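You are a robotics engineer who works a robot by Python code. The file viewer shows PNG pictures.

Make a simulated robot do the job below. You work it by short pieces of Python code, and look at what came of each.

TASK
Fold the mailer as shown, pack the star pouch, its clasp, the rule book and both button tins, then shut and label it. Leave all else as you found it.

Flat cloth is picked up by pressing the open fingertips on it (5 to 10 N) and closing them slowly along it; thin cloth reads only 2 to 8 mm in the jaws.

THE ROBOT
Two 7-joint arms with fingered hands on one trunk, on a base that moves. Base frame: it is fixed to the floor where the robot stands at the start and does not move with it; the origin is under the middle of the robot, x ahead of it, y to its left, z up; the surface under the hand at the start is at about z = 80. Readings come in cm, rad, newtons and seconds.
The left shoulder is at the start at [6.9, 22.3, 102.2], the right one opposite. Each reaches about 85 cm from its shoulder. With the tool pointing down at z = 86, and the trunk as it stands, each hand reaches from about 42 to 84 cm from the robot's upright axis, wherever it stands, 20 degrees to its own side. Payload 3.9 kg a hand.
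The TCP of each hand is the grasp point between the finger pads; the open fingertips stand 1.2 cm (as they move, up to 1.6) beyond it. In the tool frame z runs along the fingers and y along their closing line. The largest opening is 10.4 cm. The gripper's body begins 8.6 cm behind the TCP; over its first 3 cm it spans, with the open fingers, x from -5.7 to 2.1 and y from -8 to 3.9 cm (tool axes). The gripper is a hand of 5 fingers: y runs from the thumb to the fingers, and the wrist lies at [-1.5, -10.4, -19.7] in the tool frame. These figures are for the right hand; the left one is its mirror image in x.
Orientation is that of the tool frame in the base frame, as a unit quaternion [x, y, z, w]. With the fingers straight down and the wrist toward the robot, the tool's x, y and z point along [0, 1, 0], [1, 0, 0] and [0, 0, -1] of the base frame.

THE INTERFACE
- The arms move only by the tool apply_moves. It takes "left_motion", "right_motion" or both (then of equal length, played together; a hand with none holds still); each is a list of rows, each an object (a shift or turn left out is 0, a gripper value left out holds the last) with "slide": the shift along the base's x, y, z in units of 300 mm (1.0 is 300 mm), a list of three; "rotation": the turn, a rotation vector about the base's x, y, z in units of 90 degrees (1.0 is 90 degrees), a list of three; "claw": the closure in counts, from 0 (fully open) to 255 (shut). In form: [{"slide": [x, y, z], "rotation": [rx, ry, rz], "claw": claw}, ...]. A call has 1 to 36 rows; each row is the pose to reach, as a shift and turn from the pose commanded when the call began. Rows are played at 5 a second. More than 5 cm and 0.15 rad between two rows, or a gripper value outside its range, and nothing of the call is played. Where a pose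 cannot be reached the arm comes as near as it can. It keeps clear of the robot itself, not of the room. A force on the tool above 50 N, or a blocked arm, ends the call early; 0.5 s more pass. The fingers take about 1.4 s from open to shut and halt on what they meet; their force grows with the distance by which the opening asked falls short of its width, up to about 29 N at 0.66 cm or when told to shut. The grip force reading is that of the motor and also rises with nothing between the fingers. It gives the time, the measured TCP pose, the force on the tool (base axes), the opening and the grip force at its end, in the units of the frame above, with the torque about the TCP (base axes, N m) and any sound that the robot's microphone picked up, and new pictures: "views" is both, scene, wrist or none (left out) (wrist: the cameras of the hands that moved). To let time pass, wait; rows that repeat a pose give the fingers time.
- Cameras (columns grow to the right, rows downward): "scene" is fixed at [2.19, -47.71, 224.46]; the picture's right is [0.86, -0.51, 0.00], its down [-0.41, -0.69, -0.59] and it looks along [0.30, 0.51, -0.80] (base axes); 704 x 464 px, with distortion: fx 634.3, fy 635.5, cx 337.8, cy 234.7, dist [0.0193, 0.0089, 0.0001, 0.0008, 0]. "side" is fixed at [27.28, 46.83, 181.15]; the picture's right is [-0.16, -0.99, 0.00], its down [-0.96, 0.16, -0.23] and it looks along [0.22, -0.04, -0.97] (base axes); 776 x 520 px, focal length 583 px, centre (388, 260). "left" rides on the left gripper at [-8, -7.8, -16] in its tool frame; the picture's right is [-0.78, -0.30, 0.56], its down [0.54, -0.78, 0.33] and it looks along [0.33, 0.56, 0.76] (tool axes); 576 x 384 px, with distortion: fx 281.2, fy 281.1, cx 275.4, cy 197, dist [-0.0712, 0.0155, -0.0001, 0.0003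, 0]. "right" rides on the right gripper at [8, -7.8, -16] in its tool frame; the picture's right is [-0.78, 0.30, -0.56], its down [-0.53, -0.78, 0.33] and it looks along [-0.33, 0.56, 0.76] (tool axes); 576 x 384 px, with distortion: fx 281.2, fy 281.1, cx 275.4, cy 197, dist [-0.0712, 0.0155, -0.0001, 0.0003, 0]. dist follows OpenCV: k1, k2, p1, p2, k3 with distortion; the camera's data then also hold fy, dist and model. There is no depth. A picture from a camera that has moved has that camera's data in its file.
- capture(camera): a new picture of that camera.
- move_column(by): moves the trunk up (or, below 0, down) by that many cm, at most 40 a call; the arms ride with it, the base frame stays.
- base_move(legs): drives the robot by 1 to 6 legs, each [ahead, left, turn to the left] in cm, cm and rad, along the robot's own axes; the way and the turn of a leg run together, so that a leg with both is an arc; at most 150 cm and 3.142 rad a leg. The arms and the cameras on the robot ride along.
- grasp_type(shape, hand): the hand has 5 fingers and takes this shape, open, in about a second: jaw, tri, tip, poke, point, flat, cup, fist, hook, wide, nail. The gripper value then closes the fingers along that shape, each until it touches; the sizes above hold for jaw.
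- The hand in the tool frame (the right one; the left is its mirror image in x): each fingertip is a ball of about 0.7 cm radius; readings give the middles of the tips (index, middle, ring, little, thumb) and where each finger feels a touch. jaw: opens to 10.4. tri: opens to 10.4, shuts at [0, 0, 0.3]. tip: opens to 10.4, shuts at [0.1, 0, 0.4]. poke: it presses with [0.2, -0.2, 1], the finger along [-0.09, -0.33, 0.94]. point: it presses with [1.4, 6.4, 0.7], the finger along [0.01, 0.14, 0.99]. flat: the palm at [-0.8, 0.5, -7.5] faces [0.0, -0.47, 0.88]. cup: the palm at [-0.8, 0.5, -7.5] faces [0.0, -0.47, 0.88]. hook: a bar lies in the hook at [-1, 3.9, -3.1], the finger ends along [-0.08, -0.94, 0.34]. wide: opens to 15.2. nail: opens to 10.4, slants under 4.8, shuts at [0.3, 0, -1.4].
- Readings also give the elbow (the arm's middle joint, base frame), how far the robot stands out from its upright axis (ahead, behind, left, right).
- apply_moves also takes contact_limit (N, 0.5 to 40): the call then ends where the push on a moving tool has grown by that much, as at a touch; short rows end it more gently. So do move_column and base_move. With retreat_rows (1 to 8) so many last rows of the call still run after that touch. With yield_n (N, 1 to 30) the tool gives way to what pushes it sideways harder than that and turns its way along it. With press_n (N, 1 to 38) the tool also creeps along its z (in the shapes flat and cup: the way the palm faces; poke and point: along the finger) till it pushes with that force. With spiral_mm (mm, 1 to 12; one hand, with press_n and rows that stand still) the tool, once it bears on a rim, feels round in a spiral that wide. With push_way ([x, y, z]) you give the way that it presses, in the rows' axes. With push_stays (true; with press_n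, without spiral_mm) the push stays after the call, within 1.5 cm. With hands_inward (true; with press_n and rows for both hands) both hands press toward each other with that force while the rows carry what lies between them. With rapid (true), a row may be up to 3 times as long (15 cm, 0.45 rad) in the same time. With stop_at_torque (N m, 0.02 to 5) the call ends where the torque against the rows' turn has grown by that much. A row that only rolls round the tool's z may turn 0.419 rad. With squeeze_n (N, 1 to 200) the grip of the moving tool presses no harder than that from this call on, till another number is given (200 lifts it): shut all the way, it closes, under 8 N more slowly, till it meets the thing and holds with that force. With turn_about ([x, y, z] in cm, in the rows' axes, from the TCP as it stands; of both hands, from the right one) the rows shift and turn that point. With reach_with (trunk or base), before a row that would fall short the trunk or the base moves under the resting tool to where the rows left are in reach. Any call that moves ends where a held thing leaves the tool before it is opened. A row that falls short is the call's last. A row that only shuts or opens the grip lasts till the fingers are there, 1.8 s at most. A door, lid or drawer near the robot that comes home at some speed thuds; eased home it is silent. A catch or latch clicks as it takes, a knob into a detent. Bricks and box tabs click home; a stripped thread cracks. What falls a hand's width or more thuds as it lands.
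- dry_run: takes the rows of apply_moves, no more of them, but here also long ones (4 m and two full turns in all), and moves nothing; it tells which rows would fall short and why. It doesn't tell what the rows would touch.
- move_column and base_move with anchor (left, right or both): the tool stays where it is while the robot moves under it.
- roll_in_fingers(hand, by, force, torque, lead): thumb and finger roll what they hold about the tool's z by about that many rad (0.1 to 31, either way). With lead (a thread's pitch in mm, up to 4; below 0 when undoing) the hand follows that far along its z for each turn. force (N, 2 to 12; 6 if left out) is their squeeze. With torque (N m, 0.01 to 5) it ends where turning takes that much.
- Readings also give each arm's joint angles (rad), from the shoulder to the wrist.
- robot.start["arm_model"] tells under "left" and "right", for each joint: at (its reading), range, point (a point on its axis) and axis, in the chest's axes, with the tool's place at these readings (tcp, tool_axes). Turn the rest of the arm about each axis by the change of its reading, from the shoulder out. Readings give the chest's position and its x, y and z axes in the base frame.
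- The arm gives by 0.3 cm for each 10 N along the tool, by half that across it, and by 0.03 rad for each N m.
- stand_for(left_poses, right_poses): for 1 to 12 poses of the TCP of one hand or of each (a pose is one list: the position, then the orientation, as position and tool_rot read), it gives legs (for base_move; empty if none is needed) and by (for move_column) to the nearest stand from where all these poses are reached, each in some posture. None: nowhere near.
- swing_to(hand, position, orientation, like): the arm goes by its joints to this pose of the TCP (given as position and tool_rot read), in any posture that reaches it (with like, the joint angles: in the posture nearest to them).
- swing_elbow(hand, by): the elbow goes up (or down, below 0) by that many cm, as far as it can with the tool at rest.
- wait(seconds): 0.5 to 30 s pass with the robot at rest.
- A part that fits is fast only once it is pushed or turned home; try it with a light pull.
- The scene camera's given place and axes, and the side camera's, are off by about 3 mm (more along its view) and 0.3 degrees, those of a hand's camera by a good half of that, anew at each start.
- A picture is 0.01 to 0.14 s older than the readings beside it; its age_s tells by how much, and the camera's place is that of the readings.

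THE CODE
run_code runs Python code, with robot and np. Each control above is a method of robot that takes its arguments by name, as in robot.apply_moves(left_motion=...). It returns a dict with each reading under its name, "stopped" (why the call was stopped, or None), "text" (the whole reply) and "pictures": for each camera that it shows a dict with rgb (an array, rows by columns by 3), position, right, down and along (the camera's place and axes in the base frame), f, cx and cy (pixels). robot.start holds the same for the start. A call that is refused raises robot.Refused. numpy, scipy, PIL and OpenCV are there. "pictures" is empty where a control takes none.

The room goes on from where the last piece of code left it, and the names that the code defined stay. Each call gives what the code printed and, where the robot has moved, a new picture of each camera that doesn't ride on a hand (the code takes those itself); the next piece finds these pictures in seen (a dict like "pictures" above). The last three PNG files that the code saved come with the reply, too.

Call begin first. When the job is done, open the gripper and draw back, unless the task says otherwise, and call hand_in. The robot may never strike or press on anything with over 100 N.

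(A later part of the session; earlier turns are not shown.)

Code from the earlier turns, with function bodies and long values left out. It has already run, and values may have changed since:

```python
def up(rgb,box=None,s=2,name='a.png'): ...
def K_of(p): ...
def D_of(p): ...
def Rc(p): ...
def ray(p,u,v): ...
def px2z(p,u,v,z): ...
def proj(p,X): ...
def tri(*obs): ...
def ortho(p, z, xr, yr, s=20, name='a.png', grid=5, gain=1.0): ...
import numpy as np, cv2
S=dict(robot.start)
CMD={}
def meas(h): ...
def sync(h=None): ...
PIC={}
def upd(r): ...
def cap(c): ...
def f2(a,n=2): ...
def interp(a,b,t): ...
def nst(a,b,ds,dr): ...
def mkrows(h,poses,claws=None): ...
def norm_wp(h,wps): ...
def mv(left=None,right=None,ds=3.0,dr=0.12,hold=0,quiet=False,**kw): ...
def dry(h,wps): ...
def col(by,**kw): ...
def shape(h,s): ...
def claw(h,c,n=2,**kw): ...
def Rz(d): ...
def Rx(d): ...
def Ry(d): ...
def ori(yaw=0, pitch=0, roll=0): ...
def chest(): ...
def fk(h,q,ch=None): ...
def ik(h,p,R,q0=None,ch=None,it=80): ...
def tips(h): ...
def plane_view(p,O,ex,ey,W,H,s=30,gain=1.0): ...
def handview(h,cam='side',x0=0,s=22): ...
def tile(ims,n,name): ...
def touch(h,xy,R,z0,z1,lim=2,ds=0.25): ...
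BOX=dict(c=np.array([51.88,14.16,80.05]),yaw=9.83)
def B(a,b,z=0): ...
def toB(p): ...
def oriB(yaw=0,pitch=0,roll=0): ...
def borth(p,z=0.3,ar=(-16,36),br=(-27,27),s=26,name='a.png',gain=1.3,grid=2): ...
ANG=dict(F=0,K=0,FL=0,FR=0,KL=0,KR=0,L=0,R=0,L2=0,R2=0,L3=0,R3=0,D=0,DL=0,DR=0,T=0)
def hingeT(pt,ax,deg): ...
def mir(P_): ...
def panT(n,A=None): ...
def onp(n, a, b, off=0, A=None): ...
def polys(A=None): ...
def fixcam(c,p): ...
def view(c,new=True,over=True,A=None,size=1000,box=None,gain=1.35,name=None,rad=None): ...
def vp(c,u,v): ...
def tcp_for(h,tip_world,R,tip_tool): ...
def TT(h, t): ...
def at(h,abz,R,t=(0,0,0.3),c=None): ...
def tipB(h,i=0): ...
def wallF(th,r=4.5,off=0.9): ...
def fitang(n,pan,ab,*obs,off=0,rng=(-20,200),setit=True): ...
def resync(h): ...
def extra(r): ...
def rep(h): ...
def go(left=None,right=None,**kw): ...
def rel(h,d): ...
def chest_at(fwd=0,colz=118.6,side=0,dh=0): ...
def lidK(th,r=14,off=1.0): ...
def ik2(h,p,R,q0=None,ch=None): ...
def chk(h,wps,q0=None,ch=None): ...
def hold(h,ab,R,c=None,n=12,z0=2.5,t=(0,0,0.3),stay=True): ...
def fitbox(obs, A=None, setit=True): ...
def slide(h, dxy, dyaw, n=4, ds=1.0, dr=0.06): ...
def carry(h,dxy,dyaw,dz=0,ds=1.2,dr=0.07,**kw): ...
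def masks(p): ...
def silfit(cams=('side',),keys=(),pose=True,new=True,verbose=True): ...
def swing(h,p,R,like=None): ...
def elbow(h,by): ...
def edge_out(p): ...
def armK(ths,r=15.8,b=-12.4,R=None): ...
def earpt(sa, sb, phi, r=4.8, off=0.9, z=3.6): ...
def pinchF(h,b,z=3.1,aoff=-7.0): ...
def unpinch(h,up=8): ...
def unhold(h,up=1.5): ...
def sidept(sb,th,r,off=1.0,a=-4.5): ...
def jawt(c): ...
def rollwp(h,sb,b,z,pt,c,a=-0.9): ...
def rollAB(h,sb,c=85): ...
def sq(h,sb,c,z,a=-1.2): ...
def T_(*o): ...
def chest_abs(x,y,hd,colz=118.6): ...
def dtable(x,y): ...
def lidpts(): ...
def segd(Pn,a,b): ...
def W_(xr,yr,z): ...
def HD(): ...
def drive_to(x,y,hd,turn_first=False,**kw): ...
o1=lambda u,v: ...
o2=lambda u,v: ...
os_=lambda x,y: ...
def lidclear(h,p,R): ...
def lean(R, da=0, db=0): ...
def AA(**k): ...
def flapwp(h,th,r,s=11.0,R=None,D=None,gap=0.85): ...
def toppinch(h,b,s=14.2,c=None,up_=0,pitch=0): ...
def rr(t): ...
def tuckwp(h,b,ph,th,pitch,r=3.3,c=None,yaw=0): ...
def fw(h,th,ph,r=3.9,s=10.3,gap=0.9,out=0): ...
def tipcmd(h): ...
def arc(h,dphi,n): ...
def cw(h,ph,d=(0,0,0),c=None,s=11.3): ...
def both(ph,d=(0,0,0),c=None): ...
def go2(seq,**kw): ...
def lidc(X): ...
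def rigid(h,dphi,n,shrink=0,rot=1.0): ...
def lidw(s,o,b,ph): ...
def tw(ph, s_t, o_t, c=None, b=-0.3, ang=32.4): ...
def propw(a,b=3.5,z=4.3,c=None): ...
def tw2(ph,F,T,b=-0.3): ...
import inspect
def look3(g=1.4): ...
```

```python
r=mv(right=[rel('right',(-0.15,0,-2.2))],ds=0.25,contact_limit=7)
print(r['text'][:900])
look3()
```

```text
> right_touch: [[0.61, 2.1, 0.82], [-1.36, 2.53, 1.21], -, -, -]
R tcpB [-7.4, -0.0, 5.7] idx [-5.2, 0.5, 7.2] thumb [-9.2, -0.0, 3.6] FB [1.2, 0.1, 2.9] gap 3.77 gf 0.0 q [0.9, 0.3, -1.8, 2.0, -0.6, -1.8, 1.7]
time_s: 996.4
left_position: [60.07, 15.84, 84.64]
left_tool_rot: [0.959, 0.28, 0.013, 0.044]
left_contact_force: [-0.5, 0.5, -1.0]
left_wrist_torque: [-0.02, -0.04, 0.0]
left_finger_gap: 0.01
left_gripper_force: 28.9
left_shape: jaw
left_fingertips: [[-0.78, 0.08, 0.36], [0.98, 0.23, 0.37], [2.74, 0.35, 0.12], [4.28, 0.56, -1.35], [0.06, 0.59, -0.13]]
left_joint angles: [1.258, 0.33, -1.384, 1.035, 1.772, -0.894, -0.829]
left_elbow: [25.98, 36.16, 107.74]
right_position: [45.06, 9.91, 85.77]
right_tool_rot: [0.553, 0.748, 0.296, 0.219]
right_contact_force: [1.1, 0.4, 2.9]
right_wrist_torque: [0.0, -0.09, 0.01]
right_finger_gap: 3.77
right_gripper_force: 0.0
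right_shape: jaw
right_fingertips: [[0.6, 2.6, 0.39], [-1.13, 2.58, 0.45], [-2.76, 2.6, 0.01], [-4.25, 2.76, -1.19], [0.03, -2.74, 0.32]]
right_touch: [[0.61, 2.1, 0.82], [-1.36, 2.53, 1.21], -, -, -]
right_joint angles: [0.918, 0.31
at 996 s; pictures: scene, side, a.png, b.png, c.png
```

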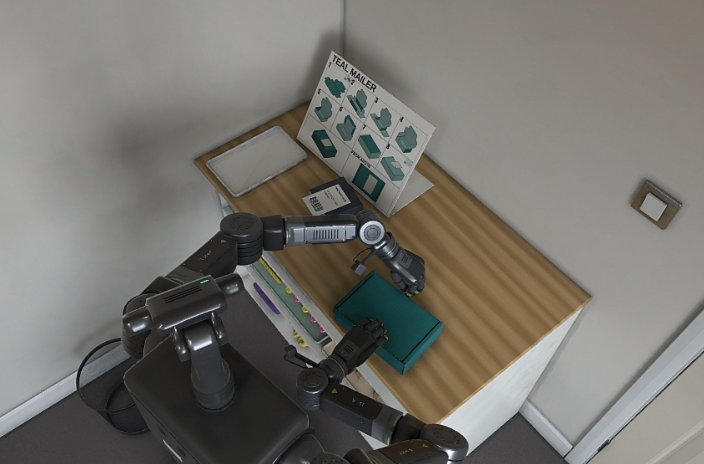

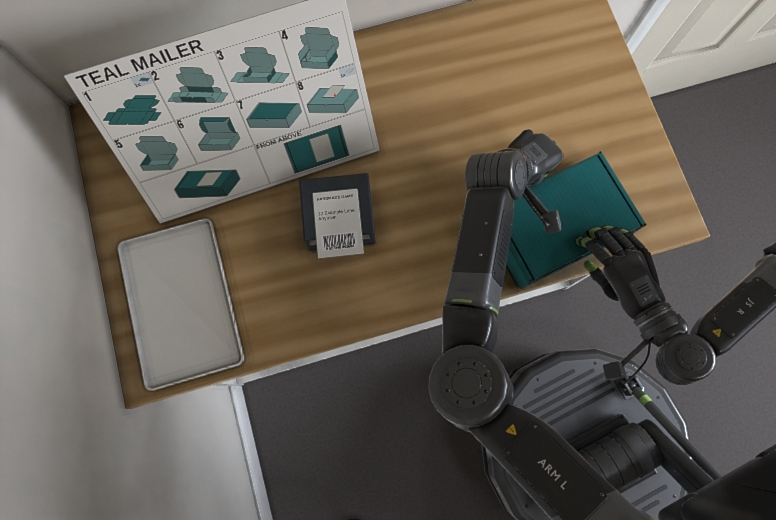

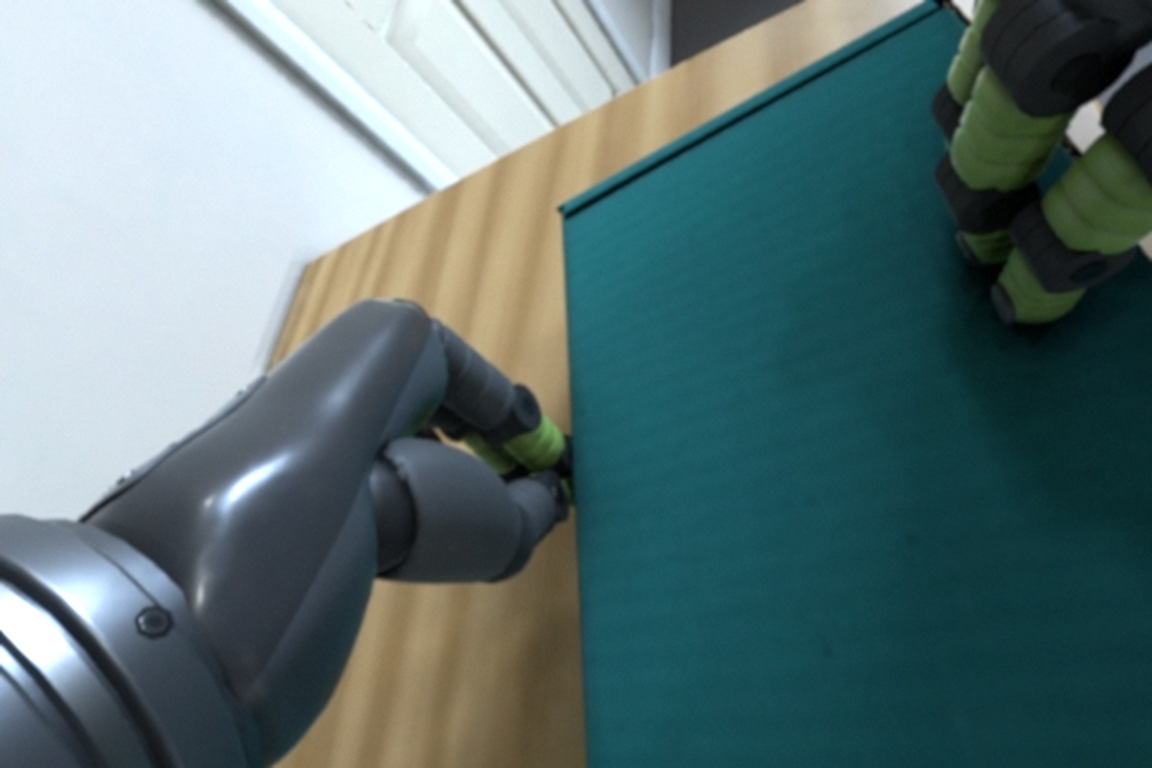

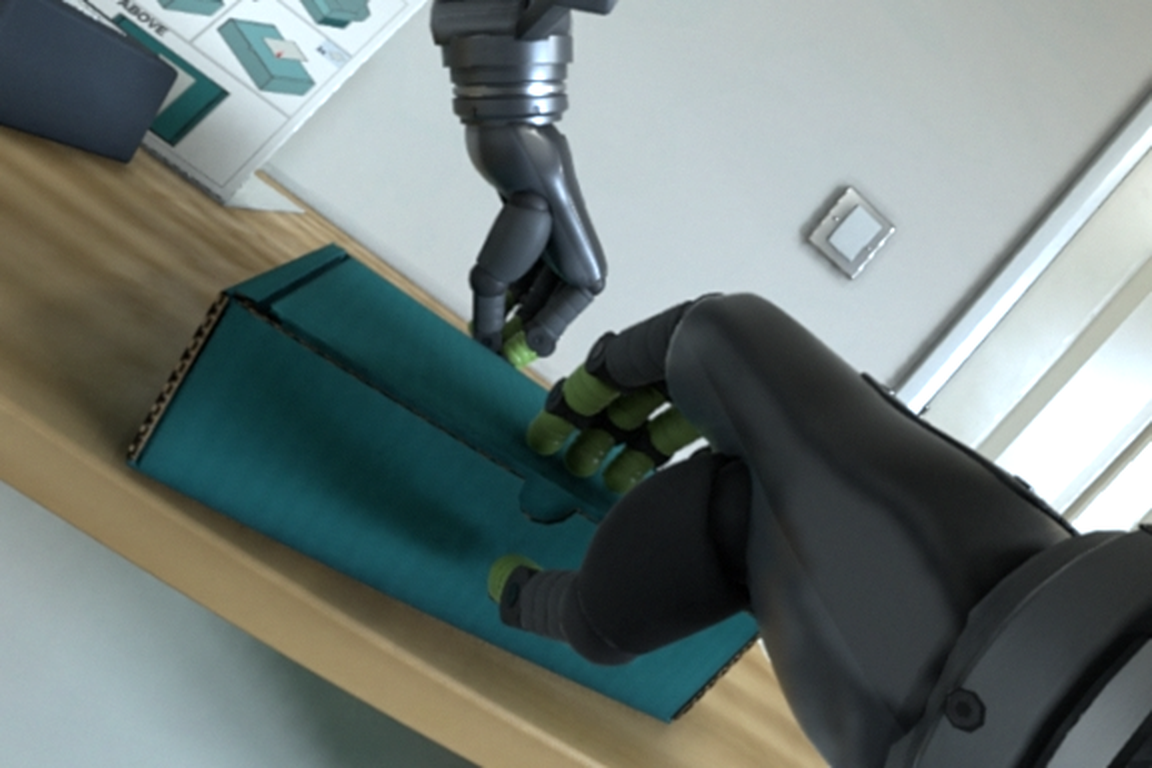

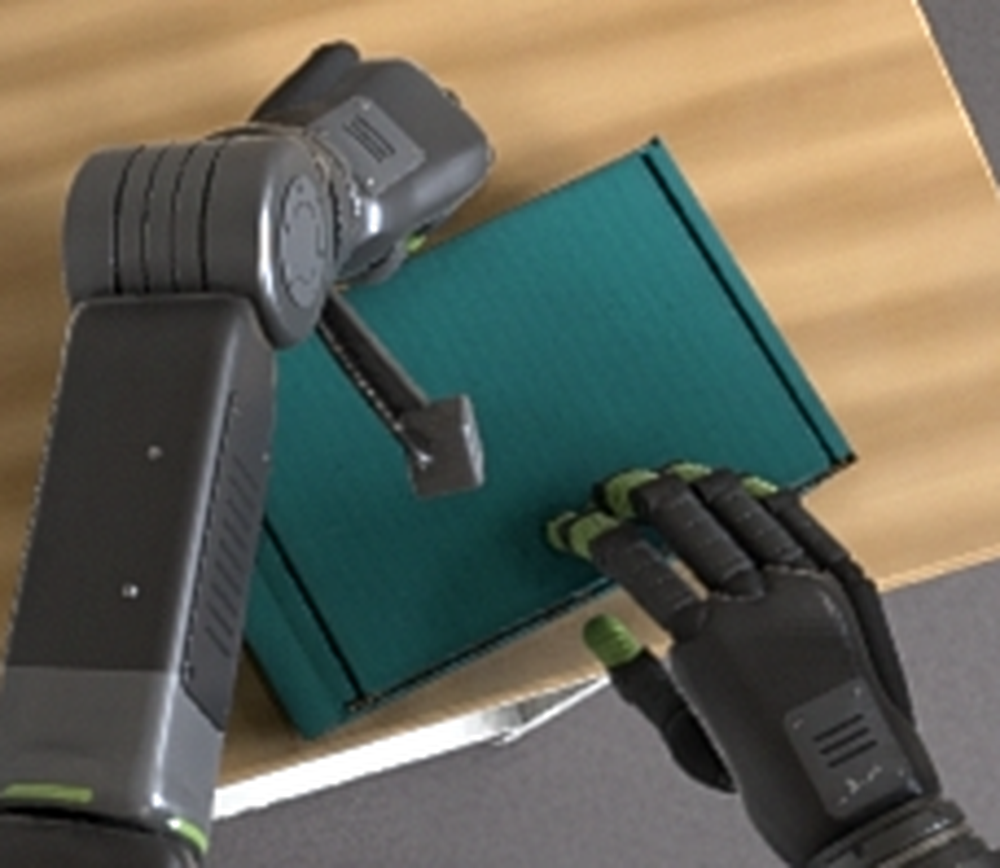

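```python
print(r['text'][900:])
r=mv(right=[rel('right',(0,0,-0.7))],ds=0.1,contact_limit=5)
print(r['stopped']); print([l for l in r['text'].split('\n') if 'sound' in l or 'click' in l])
look3()
```

```text
8, -1.815, 1.998, -0.592, -1.792, 1.709]
right_elbow: [39.35, -24.48, 97.24]
right joints allow a turn about the tool's z of: [1.222, -2.269]
trunk travel left (down, up): [-29.4, 9.7]
robot x, y, heading: [4.97, -2.91, 0.304]
stands out: [64.5, 37.0, 38.5, 36.9]
chest position: [3.35, -3.55, 117.99]
chest axes: [[0.9525, 0.3022, -0.0367], [-0.3024, 0.9532, -0.0003], [0.0349, 0.0114, 0.9993]]
   > right_touch: [[0.65, 2.27, 0.89], [-1.4, 2.4, 1.06], -, -, -]
R tcpB [-7.5, 0.2, 5.1] idx [-5.4, 0.8, 6.6] thumb [-9.3, 0.2, 3.0] FB [-0.1, 0.4, 5.8] gap 3.85 gf 0.0 q [0.9, 0.3, -1.8, 2.0, -0.6, -1.8, 1.7]
None
[]
at 998 s; pictures: scene, side, a.png, b.png, c.png
```

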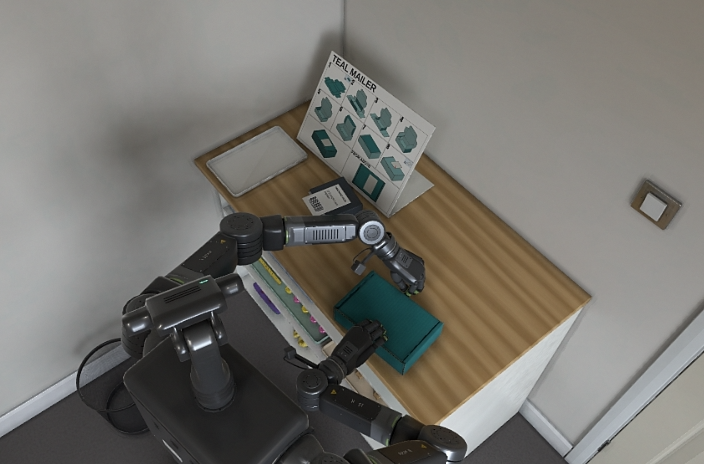

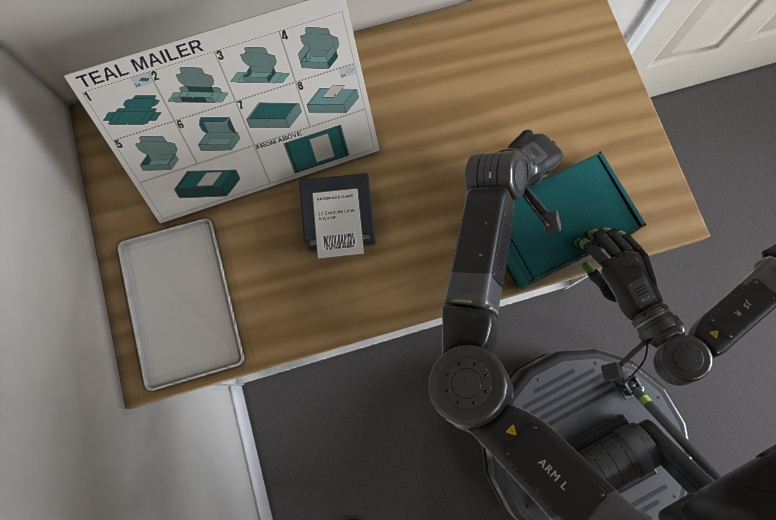

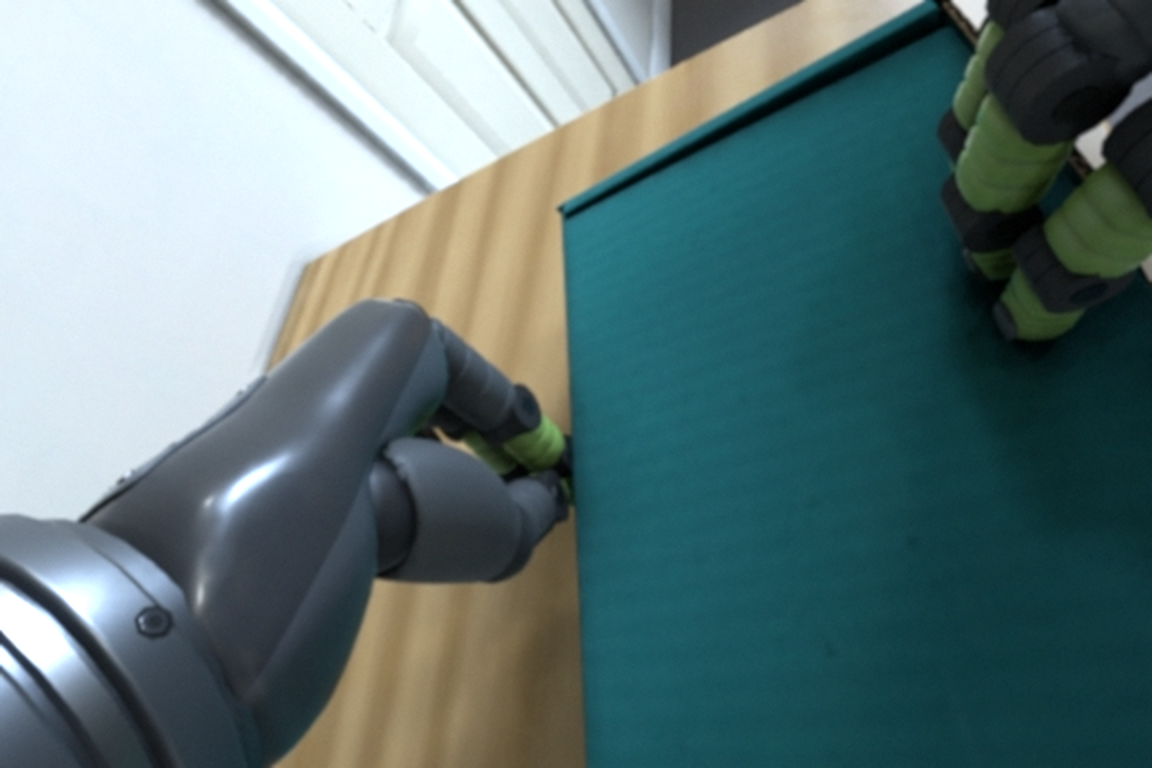

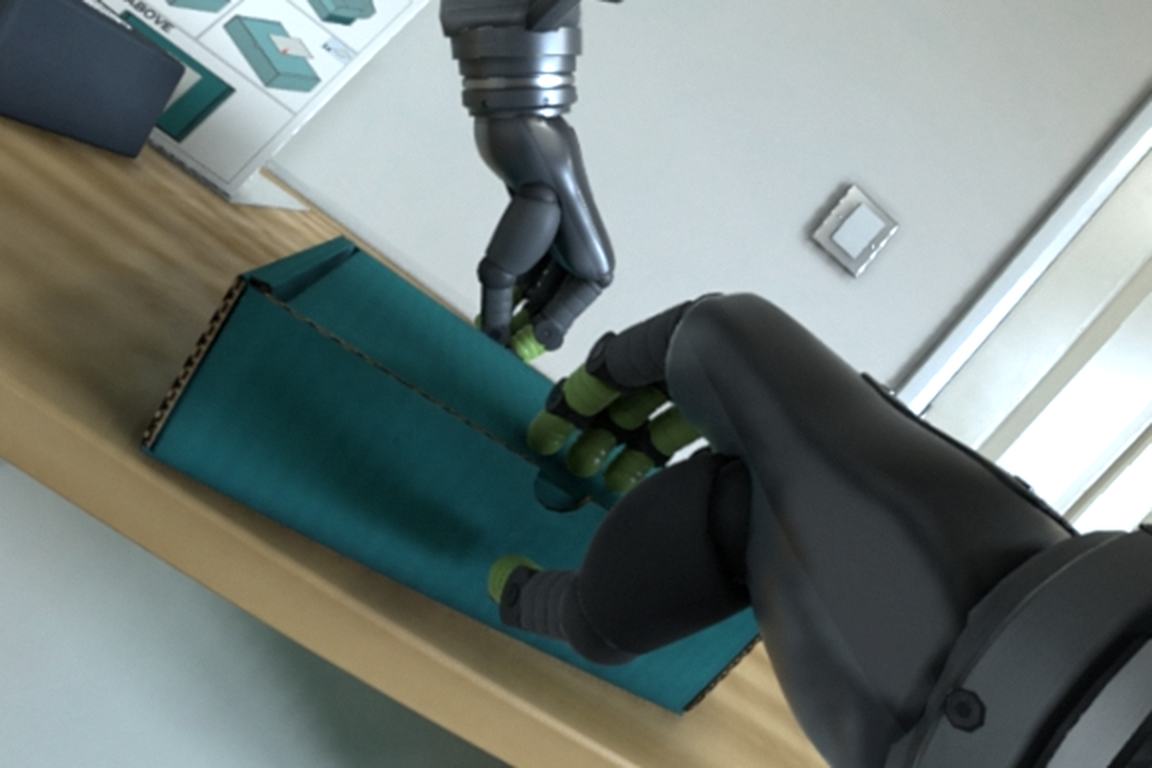

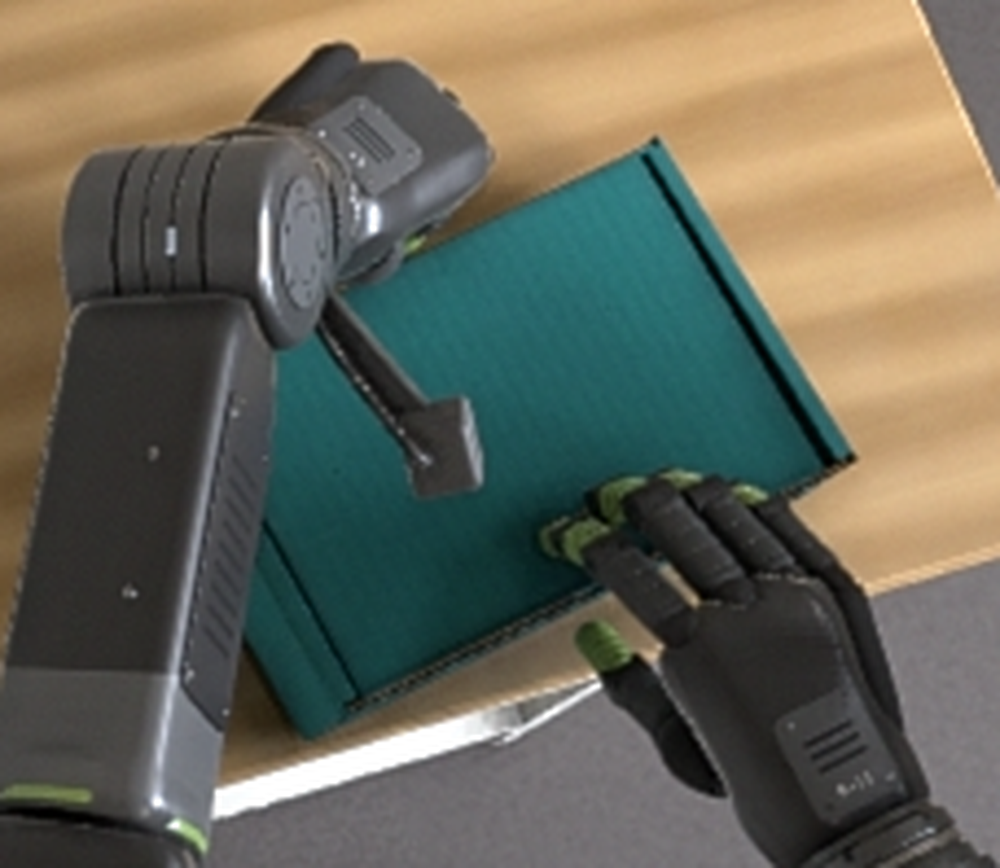

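```python
r=mv(right=[rel('right',(0,0,1.0))],ds=0.25,hold=2)
r=mv(right=[rel('right',(-0.2,0,1.5))],ds=0.5,hold=3)
look3()
```

```text
> left_mean force: [-0.09, -0.04, -0.22]
   > right_mean force: [0.15, 0.3, -0.07]
R tcpB [-7.5, -0.2, 5.9] idx [-5.3, 0.4, 7.4] thumb [-9.2, -0.2, 3.9] FB [-0.3, -0.1, -0.6] gap 3.76 gf 0.2 q [0.9, 0.3, -1.8, 2.0, -0.6, -1.8, 1.7]
   > left_mean force: [0.0, -0.08, 0.22]
   > right_mean force: [0.24, -0.18, 0.24]
R tcpB [-7.8, -0.0, 7.4] idx [-5.6, 0.6, 8.9] thumb [-9.5, -0.1, 5.4] FB [0.5, 0.3, -0.6] gap 3.79 gf 0.2 q [0.9, 0.3, -1.8, 2.0, -0.6, -1.8, 1.7]
at 1001 s; pictures: scene, side, a.png, b.png, c.png
```

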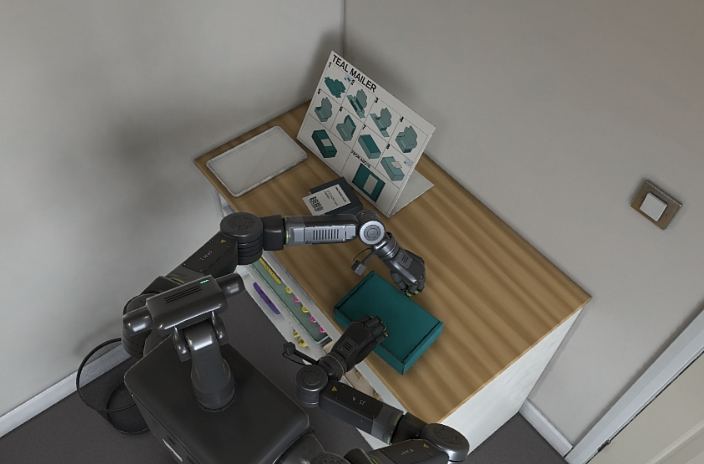

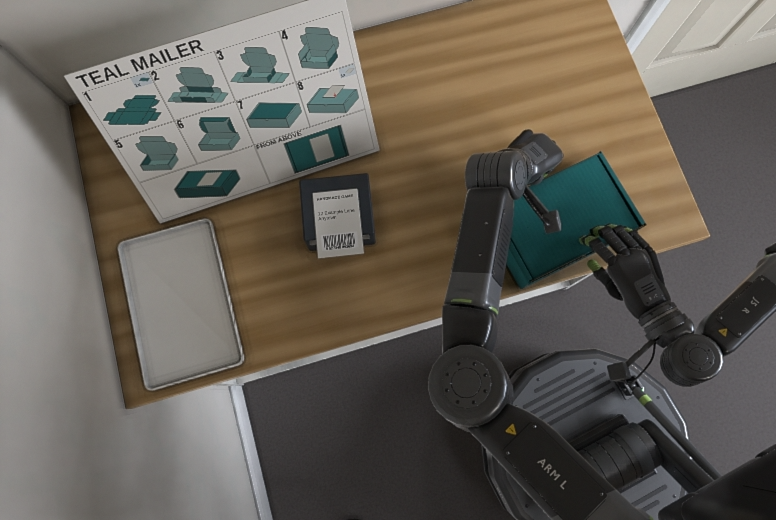

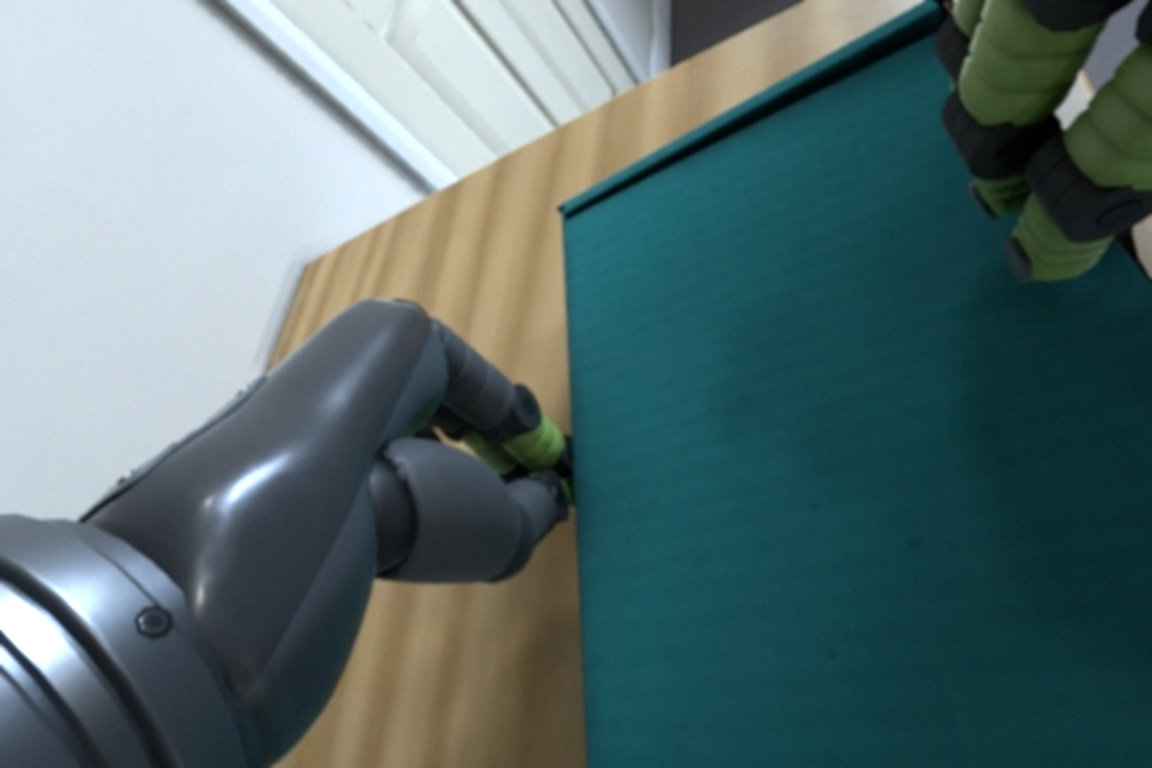

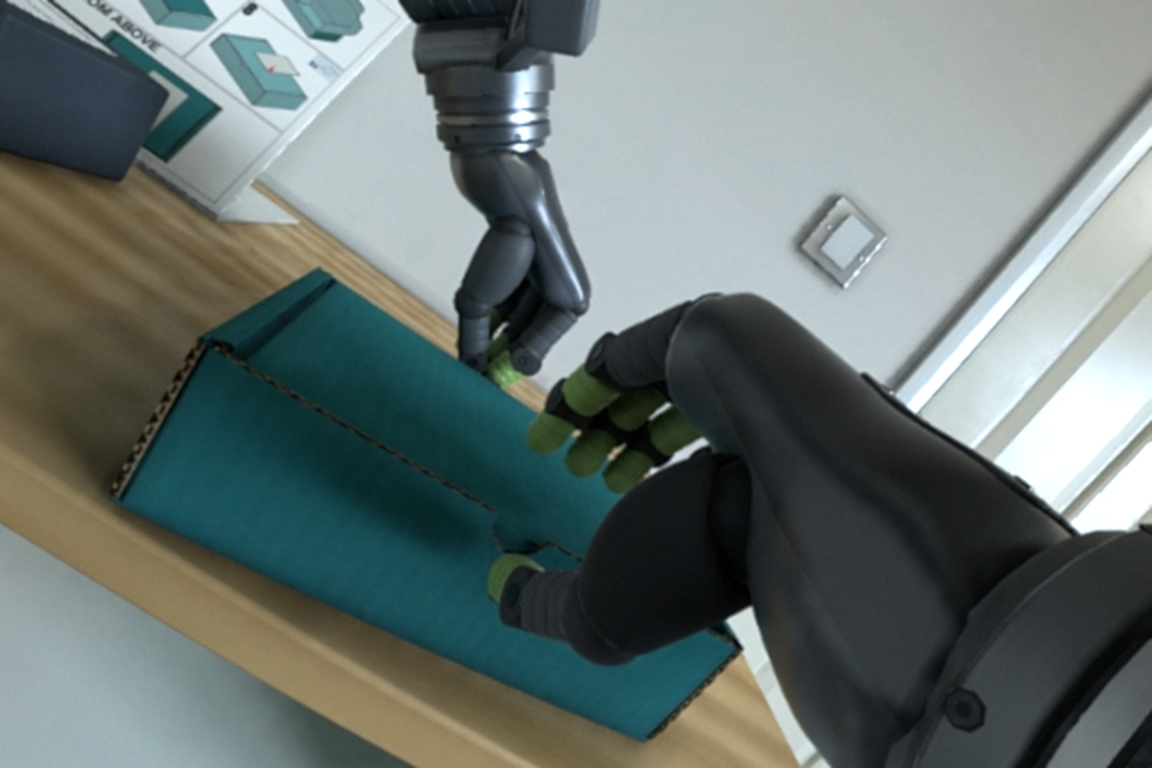

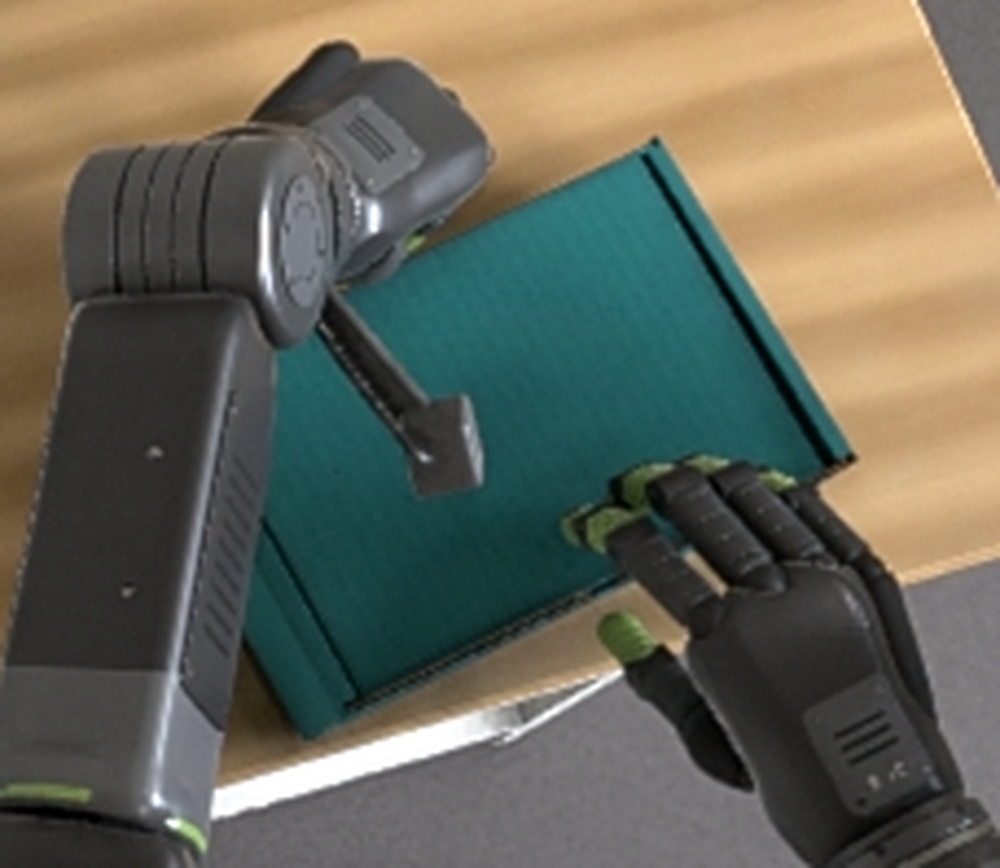

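```python
r=mv(left=[rel('left',(1.5,0,0.5)),rel('left',(2.5,0,8)),rel('left',(0,8,16))],right=[rel('right',(-1.5,0,2)),rel('right',(-3,-2,8)),rel('right',(-3,-12,14))])
ANG['D']=92; ANG['T']=90
silfit(('side',),(),True,True)
view('side',False,True,name='c.png')
print(BOX)
```

```text
> right hand out of reach, approached as far as the arm can: row 7 (row 7: joint 4 at its end (1 is at the shoulder); short by 1.9 cm and 0.0 rad)
  !! left off by 2.93 0.007
  !! right off by 4.86 0.003
L tcpB [9.5, 7.3, 18.7] idx [8.8, 7.0, 18.3] thumb [9.7, 6.8, 18.8] FB [0.7, -0.7, -0.3] gap 0.01 gf 29.2 q [1.5, 0.5, -1.3, 1.1, 1.9, -1.1, -0.8]
R tcpB [-10.5, -7.9, 18.9] idx [-8.3, -7.3, 20.4] thumb [-12.2, -7.9, 16.9] FB [-0.3, -0.2, 0.1] gap 3.79 gf 0.0 q [0.6, 0.5, -1.3, 2.5, -0.6, -1.8, 1.1]
fit c [52.0, 12.36, 80.05] yaw 16.9 {} moved [-0.09, 0.19, 0.0] -0.5
{'c': array([52.00479723, 12.35534713, 80.05      ]), 'yaw': np.float64(16.901786172998328)}
at 1003 s; pictures: scene, side, c.png
```

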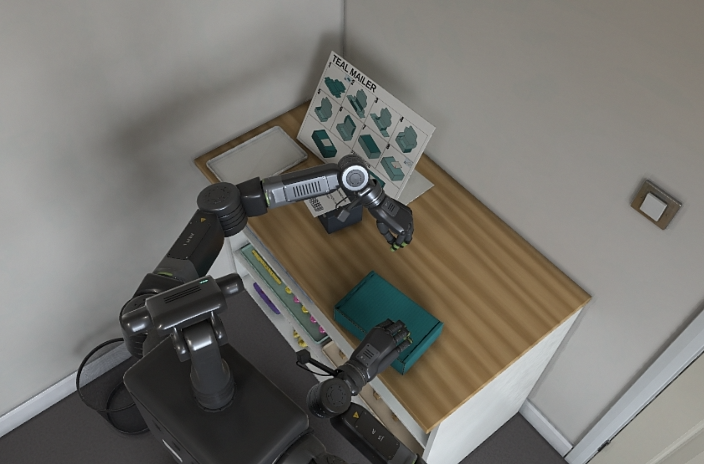

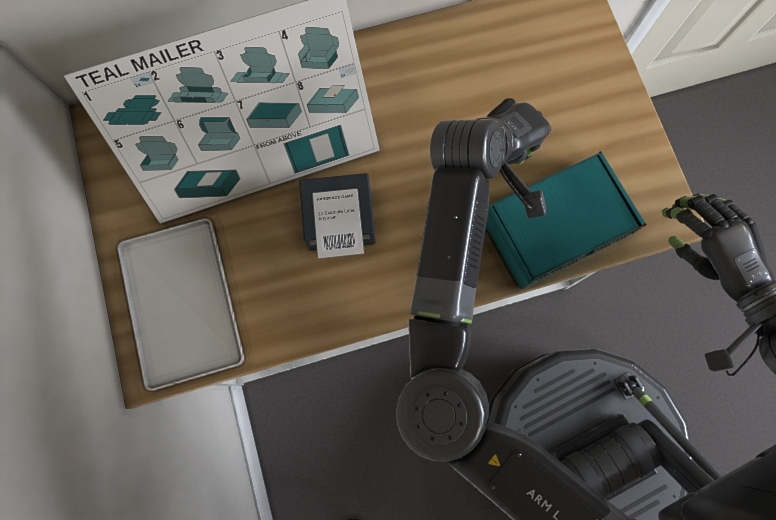

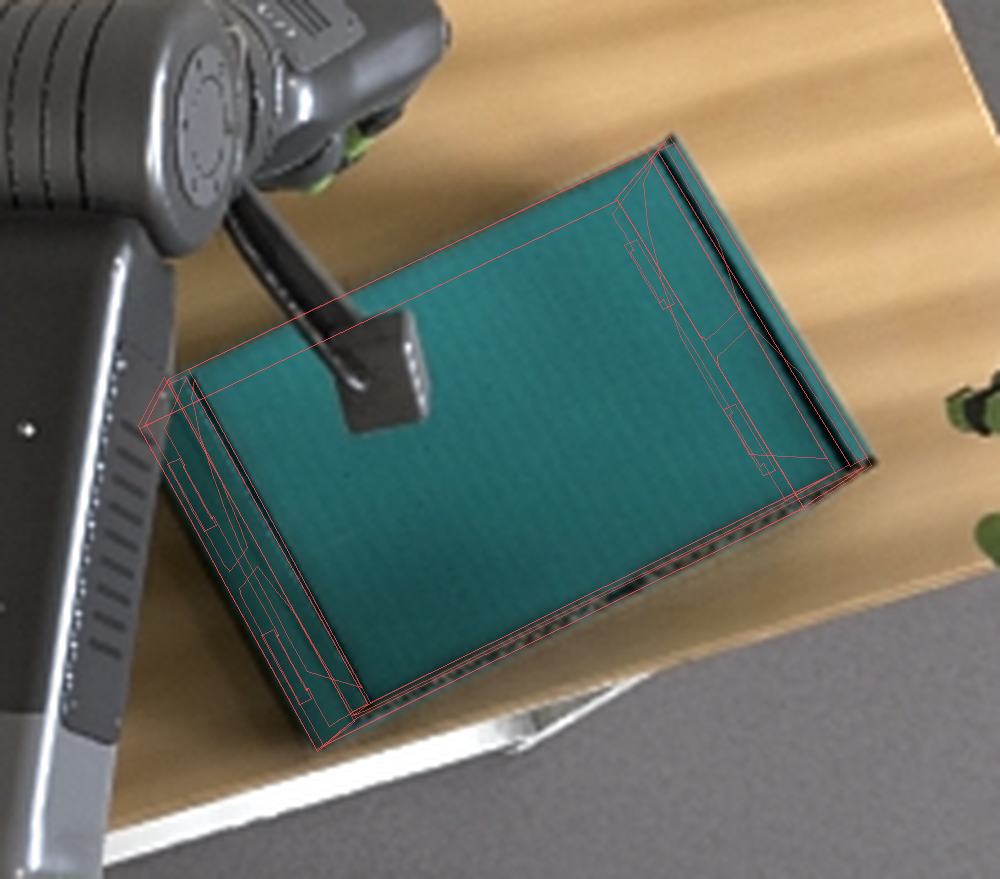

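```python
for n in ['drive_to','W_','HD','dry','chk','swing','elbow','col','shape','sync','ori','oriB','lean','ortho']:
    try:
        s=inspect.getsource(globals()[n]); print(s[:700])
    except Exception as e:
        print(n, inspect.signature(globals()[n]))
def PQ(p,R): return [float(x) for x in p]+[float(x) for x in R.as_quat()]
for pit in (60,75,85):
    r=robot.stand_for(left_poses=[PQ((51.5,50.7,88.5),ori(-3,pit,0)),PQ((45,51,88.5),ori(-3,pit,0))])
    print(pit,r['text'])
```

```text
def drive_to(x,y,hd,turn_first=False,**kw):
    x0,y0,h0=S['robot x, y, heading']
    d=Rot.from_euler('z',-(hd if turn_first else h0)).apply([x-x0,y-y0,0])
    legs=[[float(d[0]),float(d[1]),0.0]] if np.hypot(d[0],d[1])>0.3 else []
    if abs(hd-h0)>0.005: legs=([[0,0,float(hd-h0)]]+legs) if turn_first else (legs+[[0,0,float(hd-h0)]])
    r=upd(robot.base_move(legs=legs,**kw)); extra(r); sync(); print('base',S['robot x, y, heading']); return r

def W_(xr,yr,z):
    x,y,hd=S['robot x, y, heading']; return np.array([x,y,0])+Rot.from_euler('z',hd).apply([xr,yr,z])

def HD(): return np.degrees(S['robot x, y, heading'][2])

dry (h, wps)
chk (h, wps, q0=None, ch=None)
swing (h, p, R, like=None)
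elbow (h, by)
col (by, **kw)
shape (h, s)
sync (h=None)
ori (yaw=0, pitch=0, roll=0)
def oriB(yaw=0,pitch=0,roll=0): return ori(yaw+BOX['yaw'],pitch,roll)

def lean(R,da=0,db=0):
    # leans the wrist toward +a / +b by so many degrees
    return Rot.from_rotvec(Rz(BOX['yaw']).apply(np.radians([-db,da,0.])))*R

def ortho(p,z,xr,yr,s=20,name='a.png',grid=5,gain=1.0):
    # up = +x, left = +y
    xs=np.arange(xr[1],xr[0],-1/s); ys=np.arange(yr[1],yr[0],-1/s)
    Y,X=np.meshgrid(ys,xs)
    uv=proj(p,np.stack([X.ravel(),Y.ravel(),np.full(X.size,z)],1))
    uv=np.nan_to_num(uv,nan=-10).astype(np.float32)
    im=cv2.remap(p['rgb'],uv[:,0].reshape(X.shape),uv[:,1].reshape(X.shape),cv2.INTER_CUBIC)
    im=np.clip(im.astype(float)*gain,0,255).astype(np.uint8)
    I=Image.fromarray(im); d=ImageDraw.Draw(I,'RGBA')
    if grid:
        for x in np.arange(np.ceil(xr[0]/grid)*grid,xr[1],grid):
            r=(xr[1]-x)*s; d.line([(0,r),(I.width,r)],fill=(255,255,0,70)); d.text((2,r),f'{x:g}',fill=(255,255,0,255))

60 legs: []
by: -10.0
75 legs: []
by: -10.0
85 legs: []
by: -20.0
at 1003 s; pictures: scene, side
```

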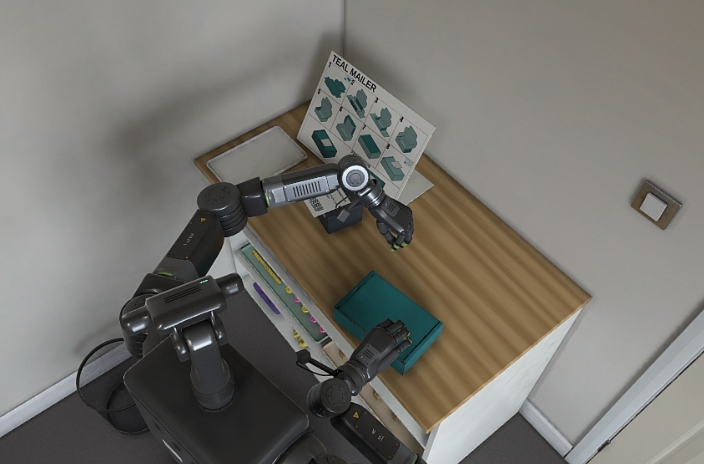

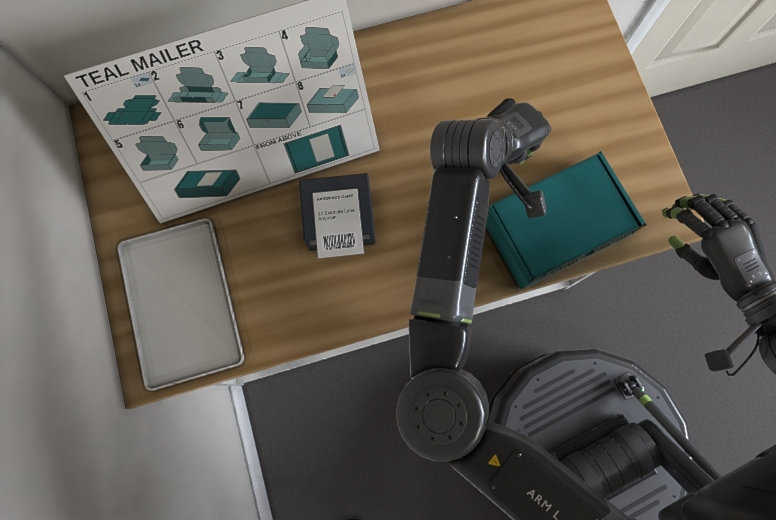

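```python
sync()
r=mv(right=[rel('right',(2,2,3))],quiet=True)
drive_to(-4,18,0.0,turn_first=True)
print(CMD['left'][0],CMD['right'][0])
wp=[(np.array([50,35,103.]),ori(-40,8,0),255),(np.array([50,56,102.]),ori(-5,10,0),255)]
print(dry('left',wp))
```

```text
base [-4.1, 18.34, 0.008]
[55.14 25.7  98.67] [ 36.76  12.52 102.  ]
every row is in reach
left fingertips at the last pose, as now bent (base frame): [[50.0, 55.3, 101.7], [50.3, 56.9, 101.7], [50.5, 58.6, 102.0], [50.6, 60.2, 103.4], [50.4, 55.9, 102.2]]
{'stopped': None, 'text': 'every row is in reach\nleft fingertips at the last pose, as now bent (base frame): [[50.0, 55.3, 101.7], [50.3, 56.9, 101.7], [50.5, 58.6, 102.0], [50.6, 60.2, 103.4], [50.4, 55.9, 102.2]]', 'every row is in reach': '', 'left fingertips at the last pose, as now bent (base frame)': [[50.0, 55.3, 101.7], [50.3, 56.9, 101.7], [50.5, 58.6, 102.0], [50.6, 60.2, 103.4], [50.4, 55.9, 102.2]], 'pictures': {}}
at 1007 s; pictures: scene, side
```

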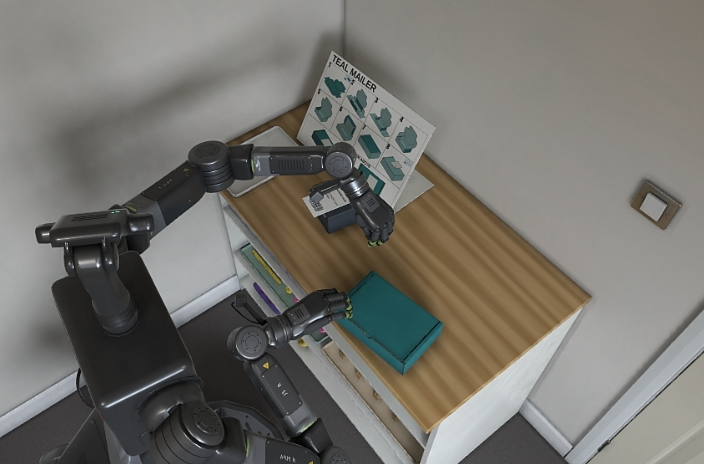

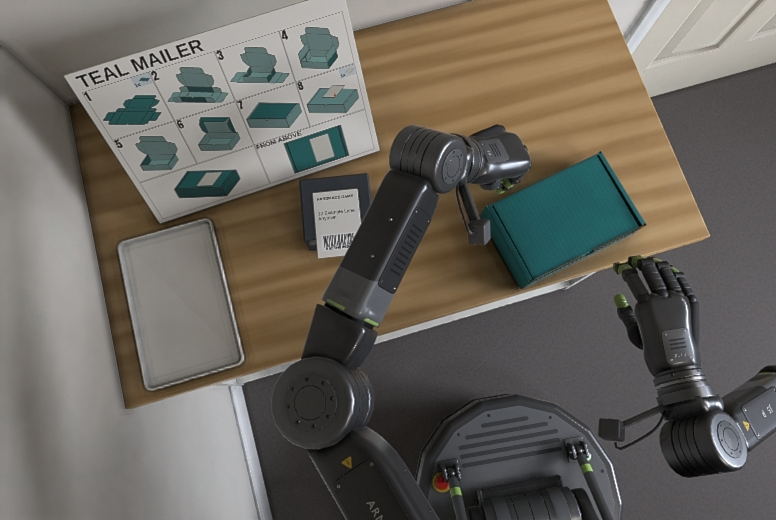

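```python
cap('side'); SIDE0=dict(PIC['side'])
r=mv(left=wp,ds=4,dr=0.14)
print(S['left_elbow'])
cap('left'); L1=dict(PIC['left'])
up(L1['rgb'],None,2,'a.png')
ortho(L1,88.5,(46,70),(40,62),s=40,name='b.png',grid=2)
```

```text
L tcpB [10.7, 42.5, 22.0] idx [10.5, 41.7, 21.7] thumb [11.2, 42.3, 22.2] FB [0.7, 0.1, -0.7] gap 0.01 gf 29.3 q [1.5, 1.3, -1.4, 1.8, 1.2, -0.9, 0.5]
[8.82, 71.45, 117.26]
at 1011 s; pictures: scene, side, a.png, b.png
```

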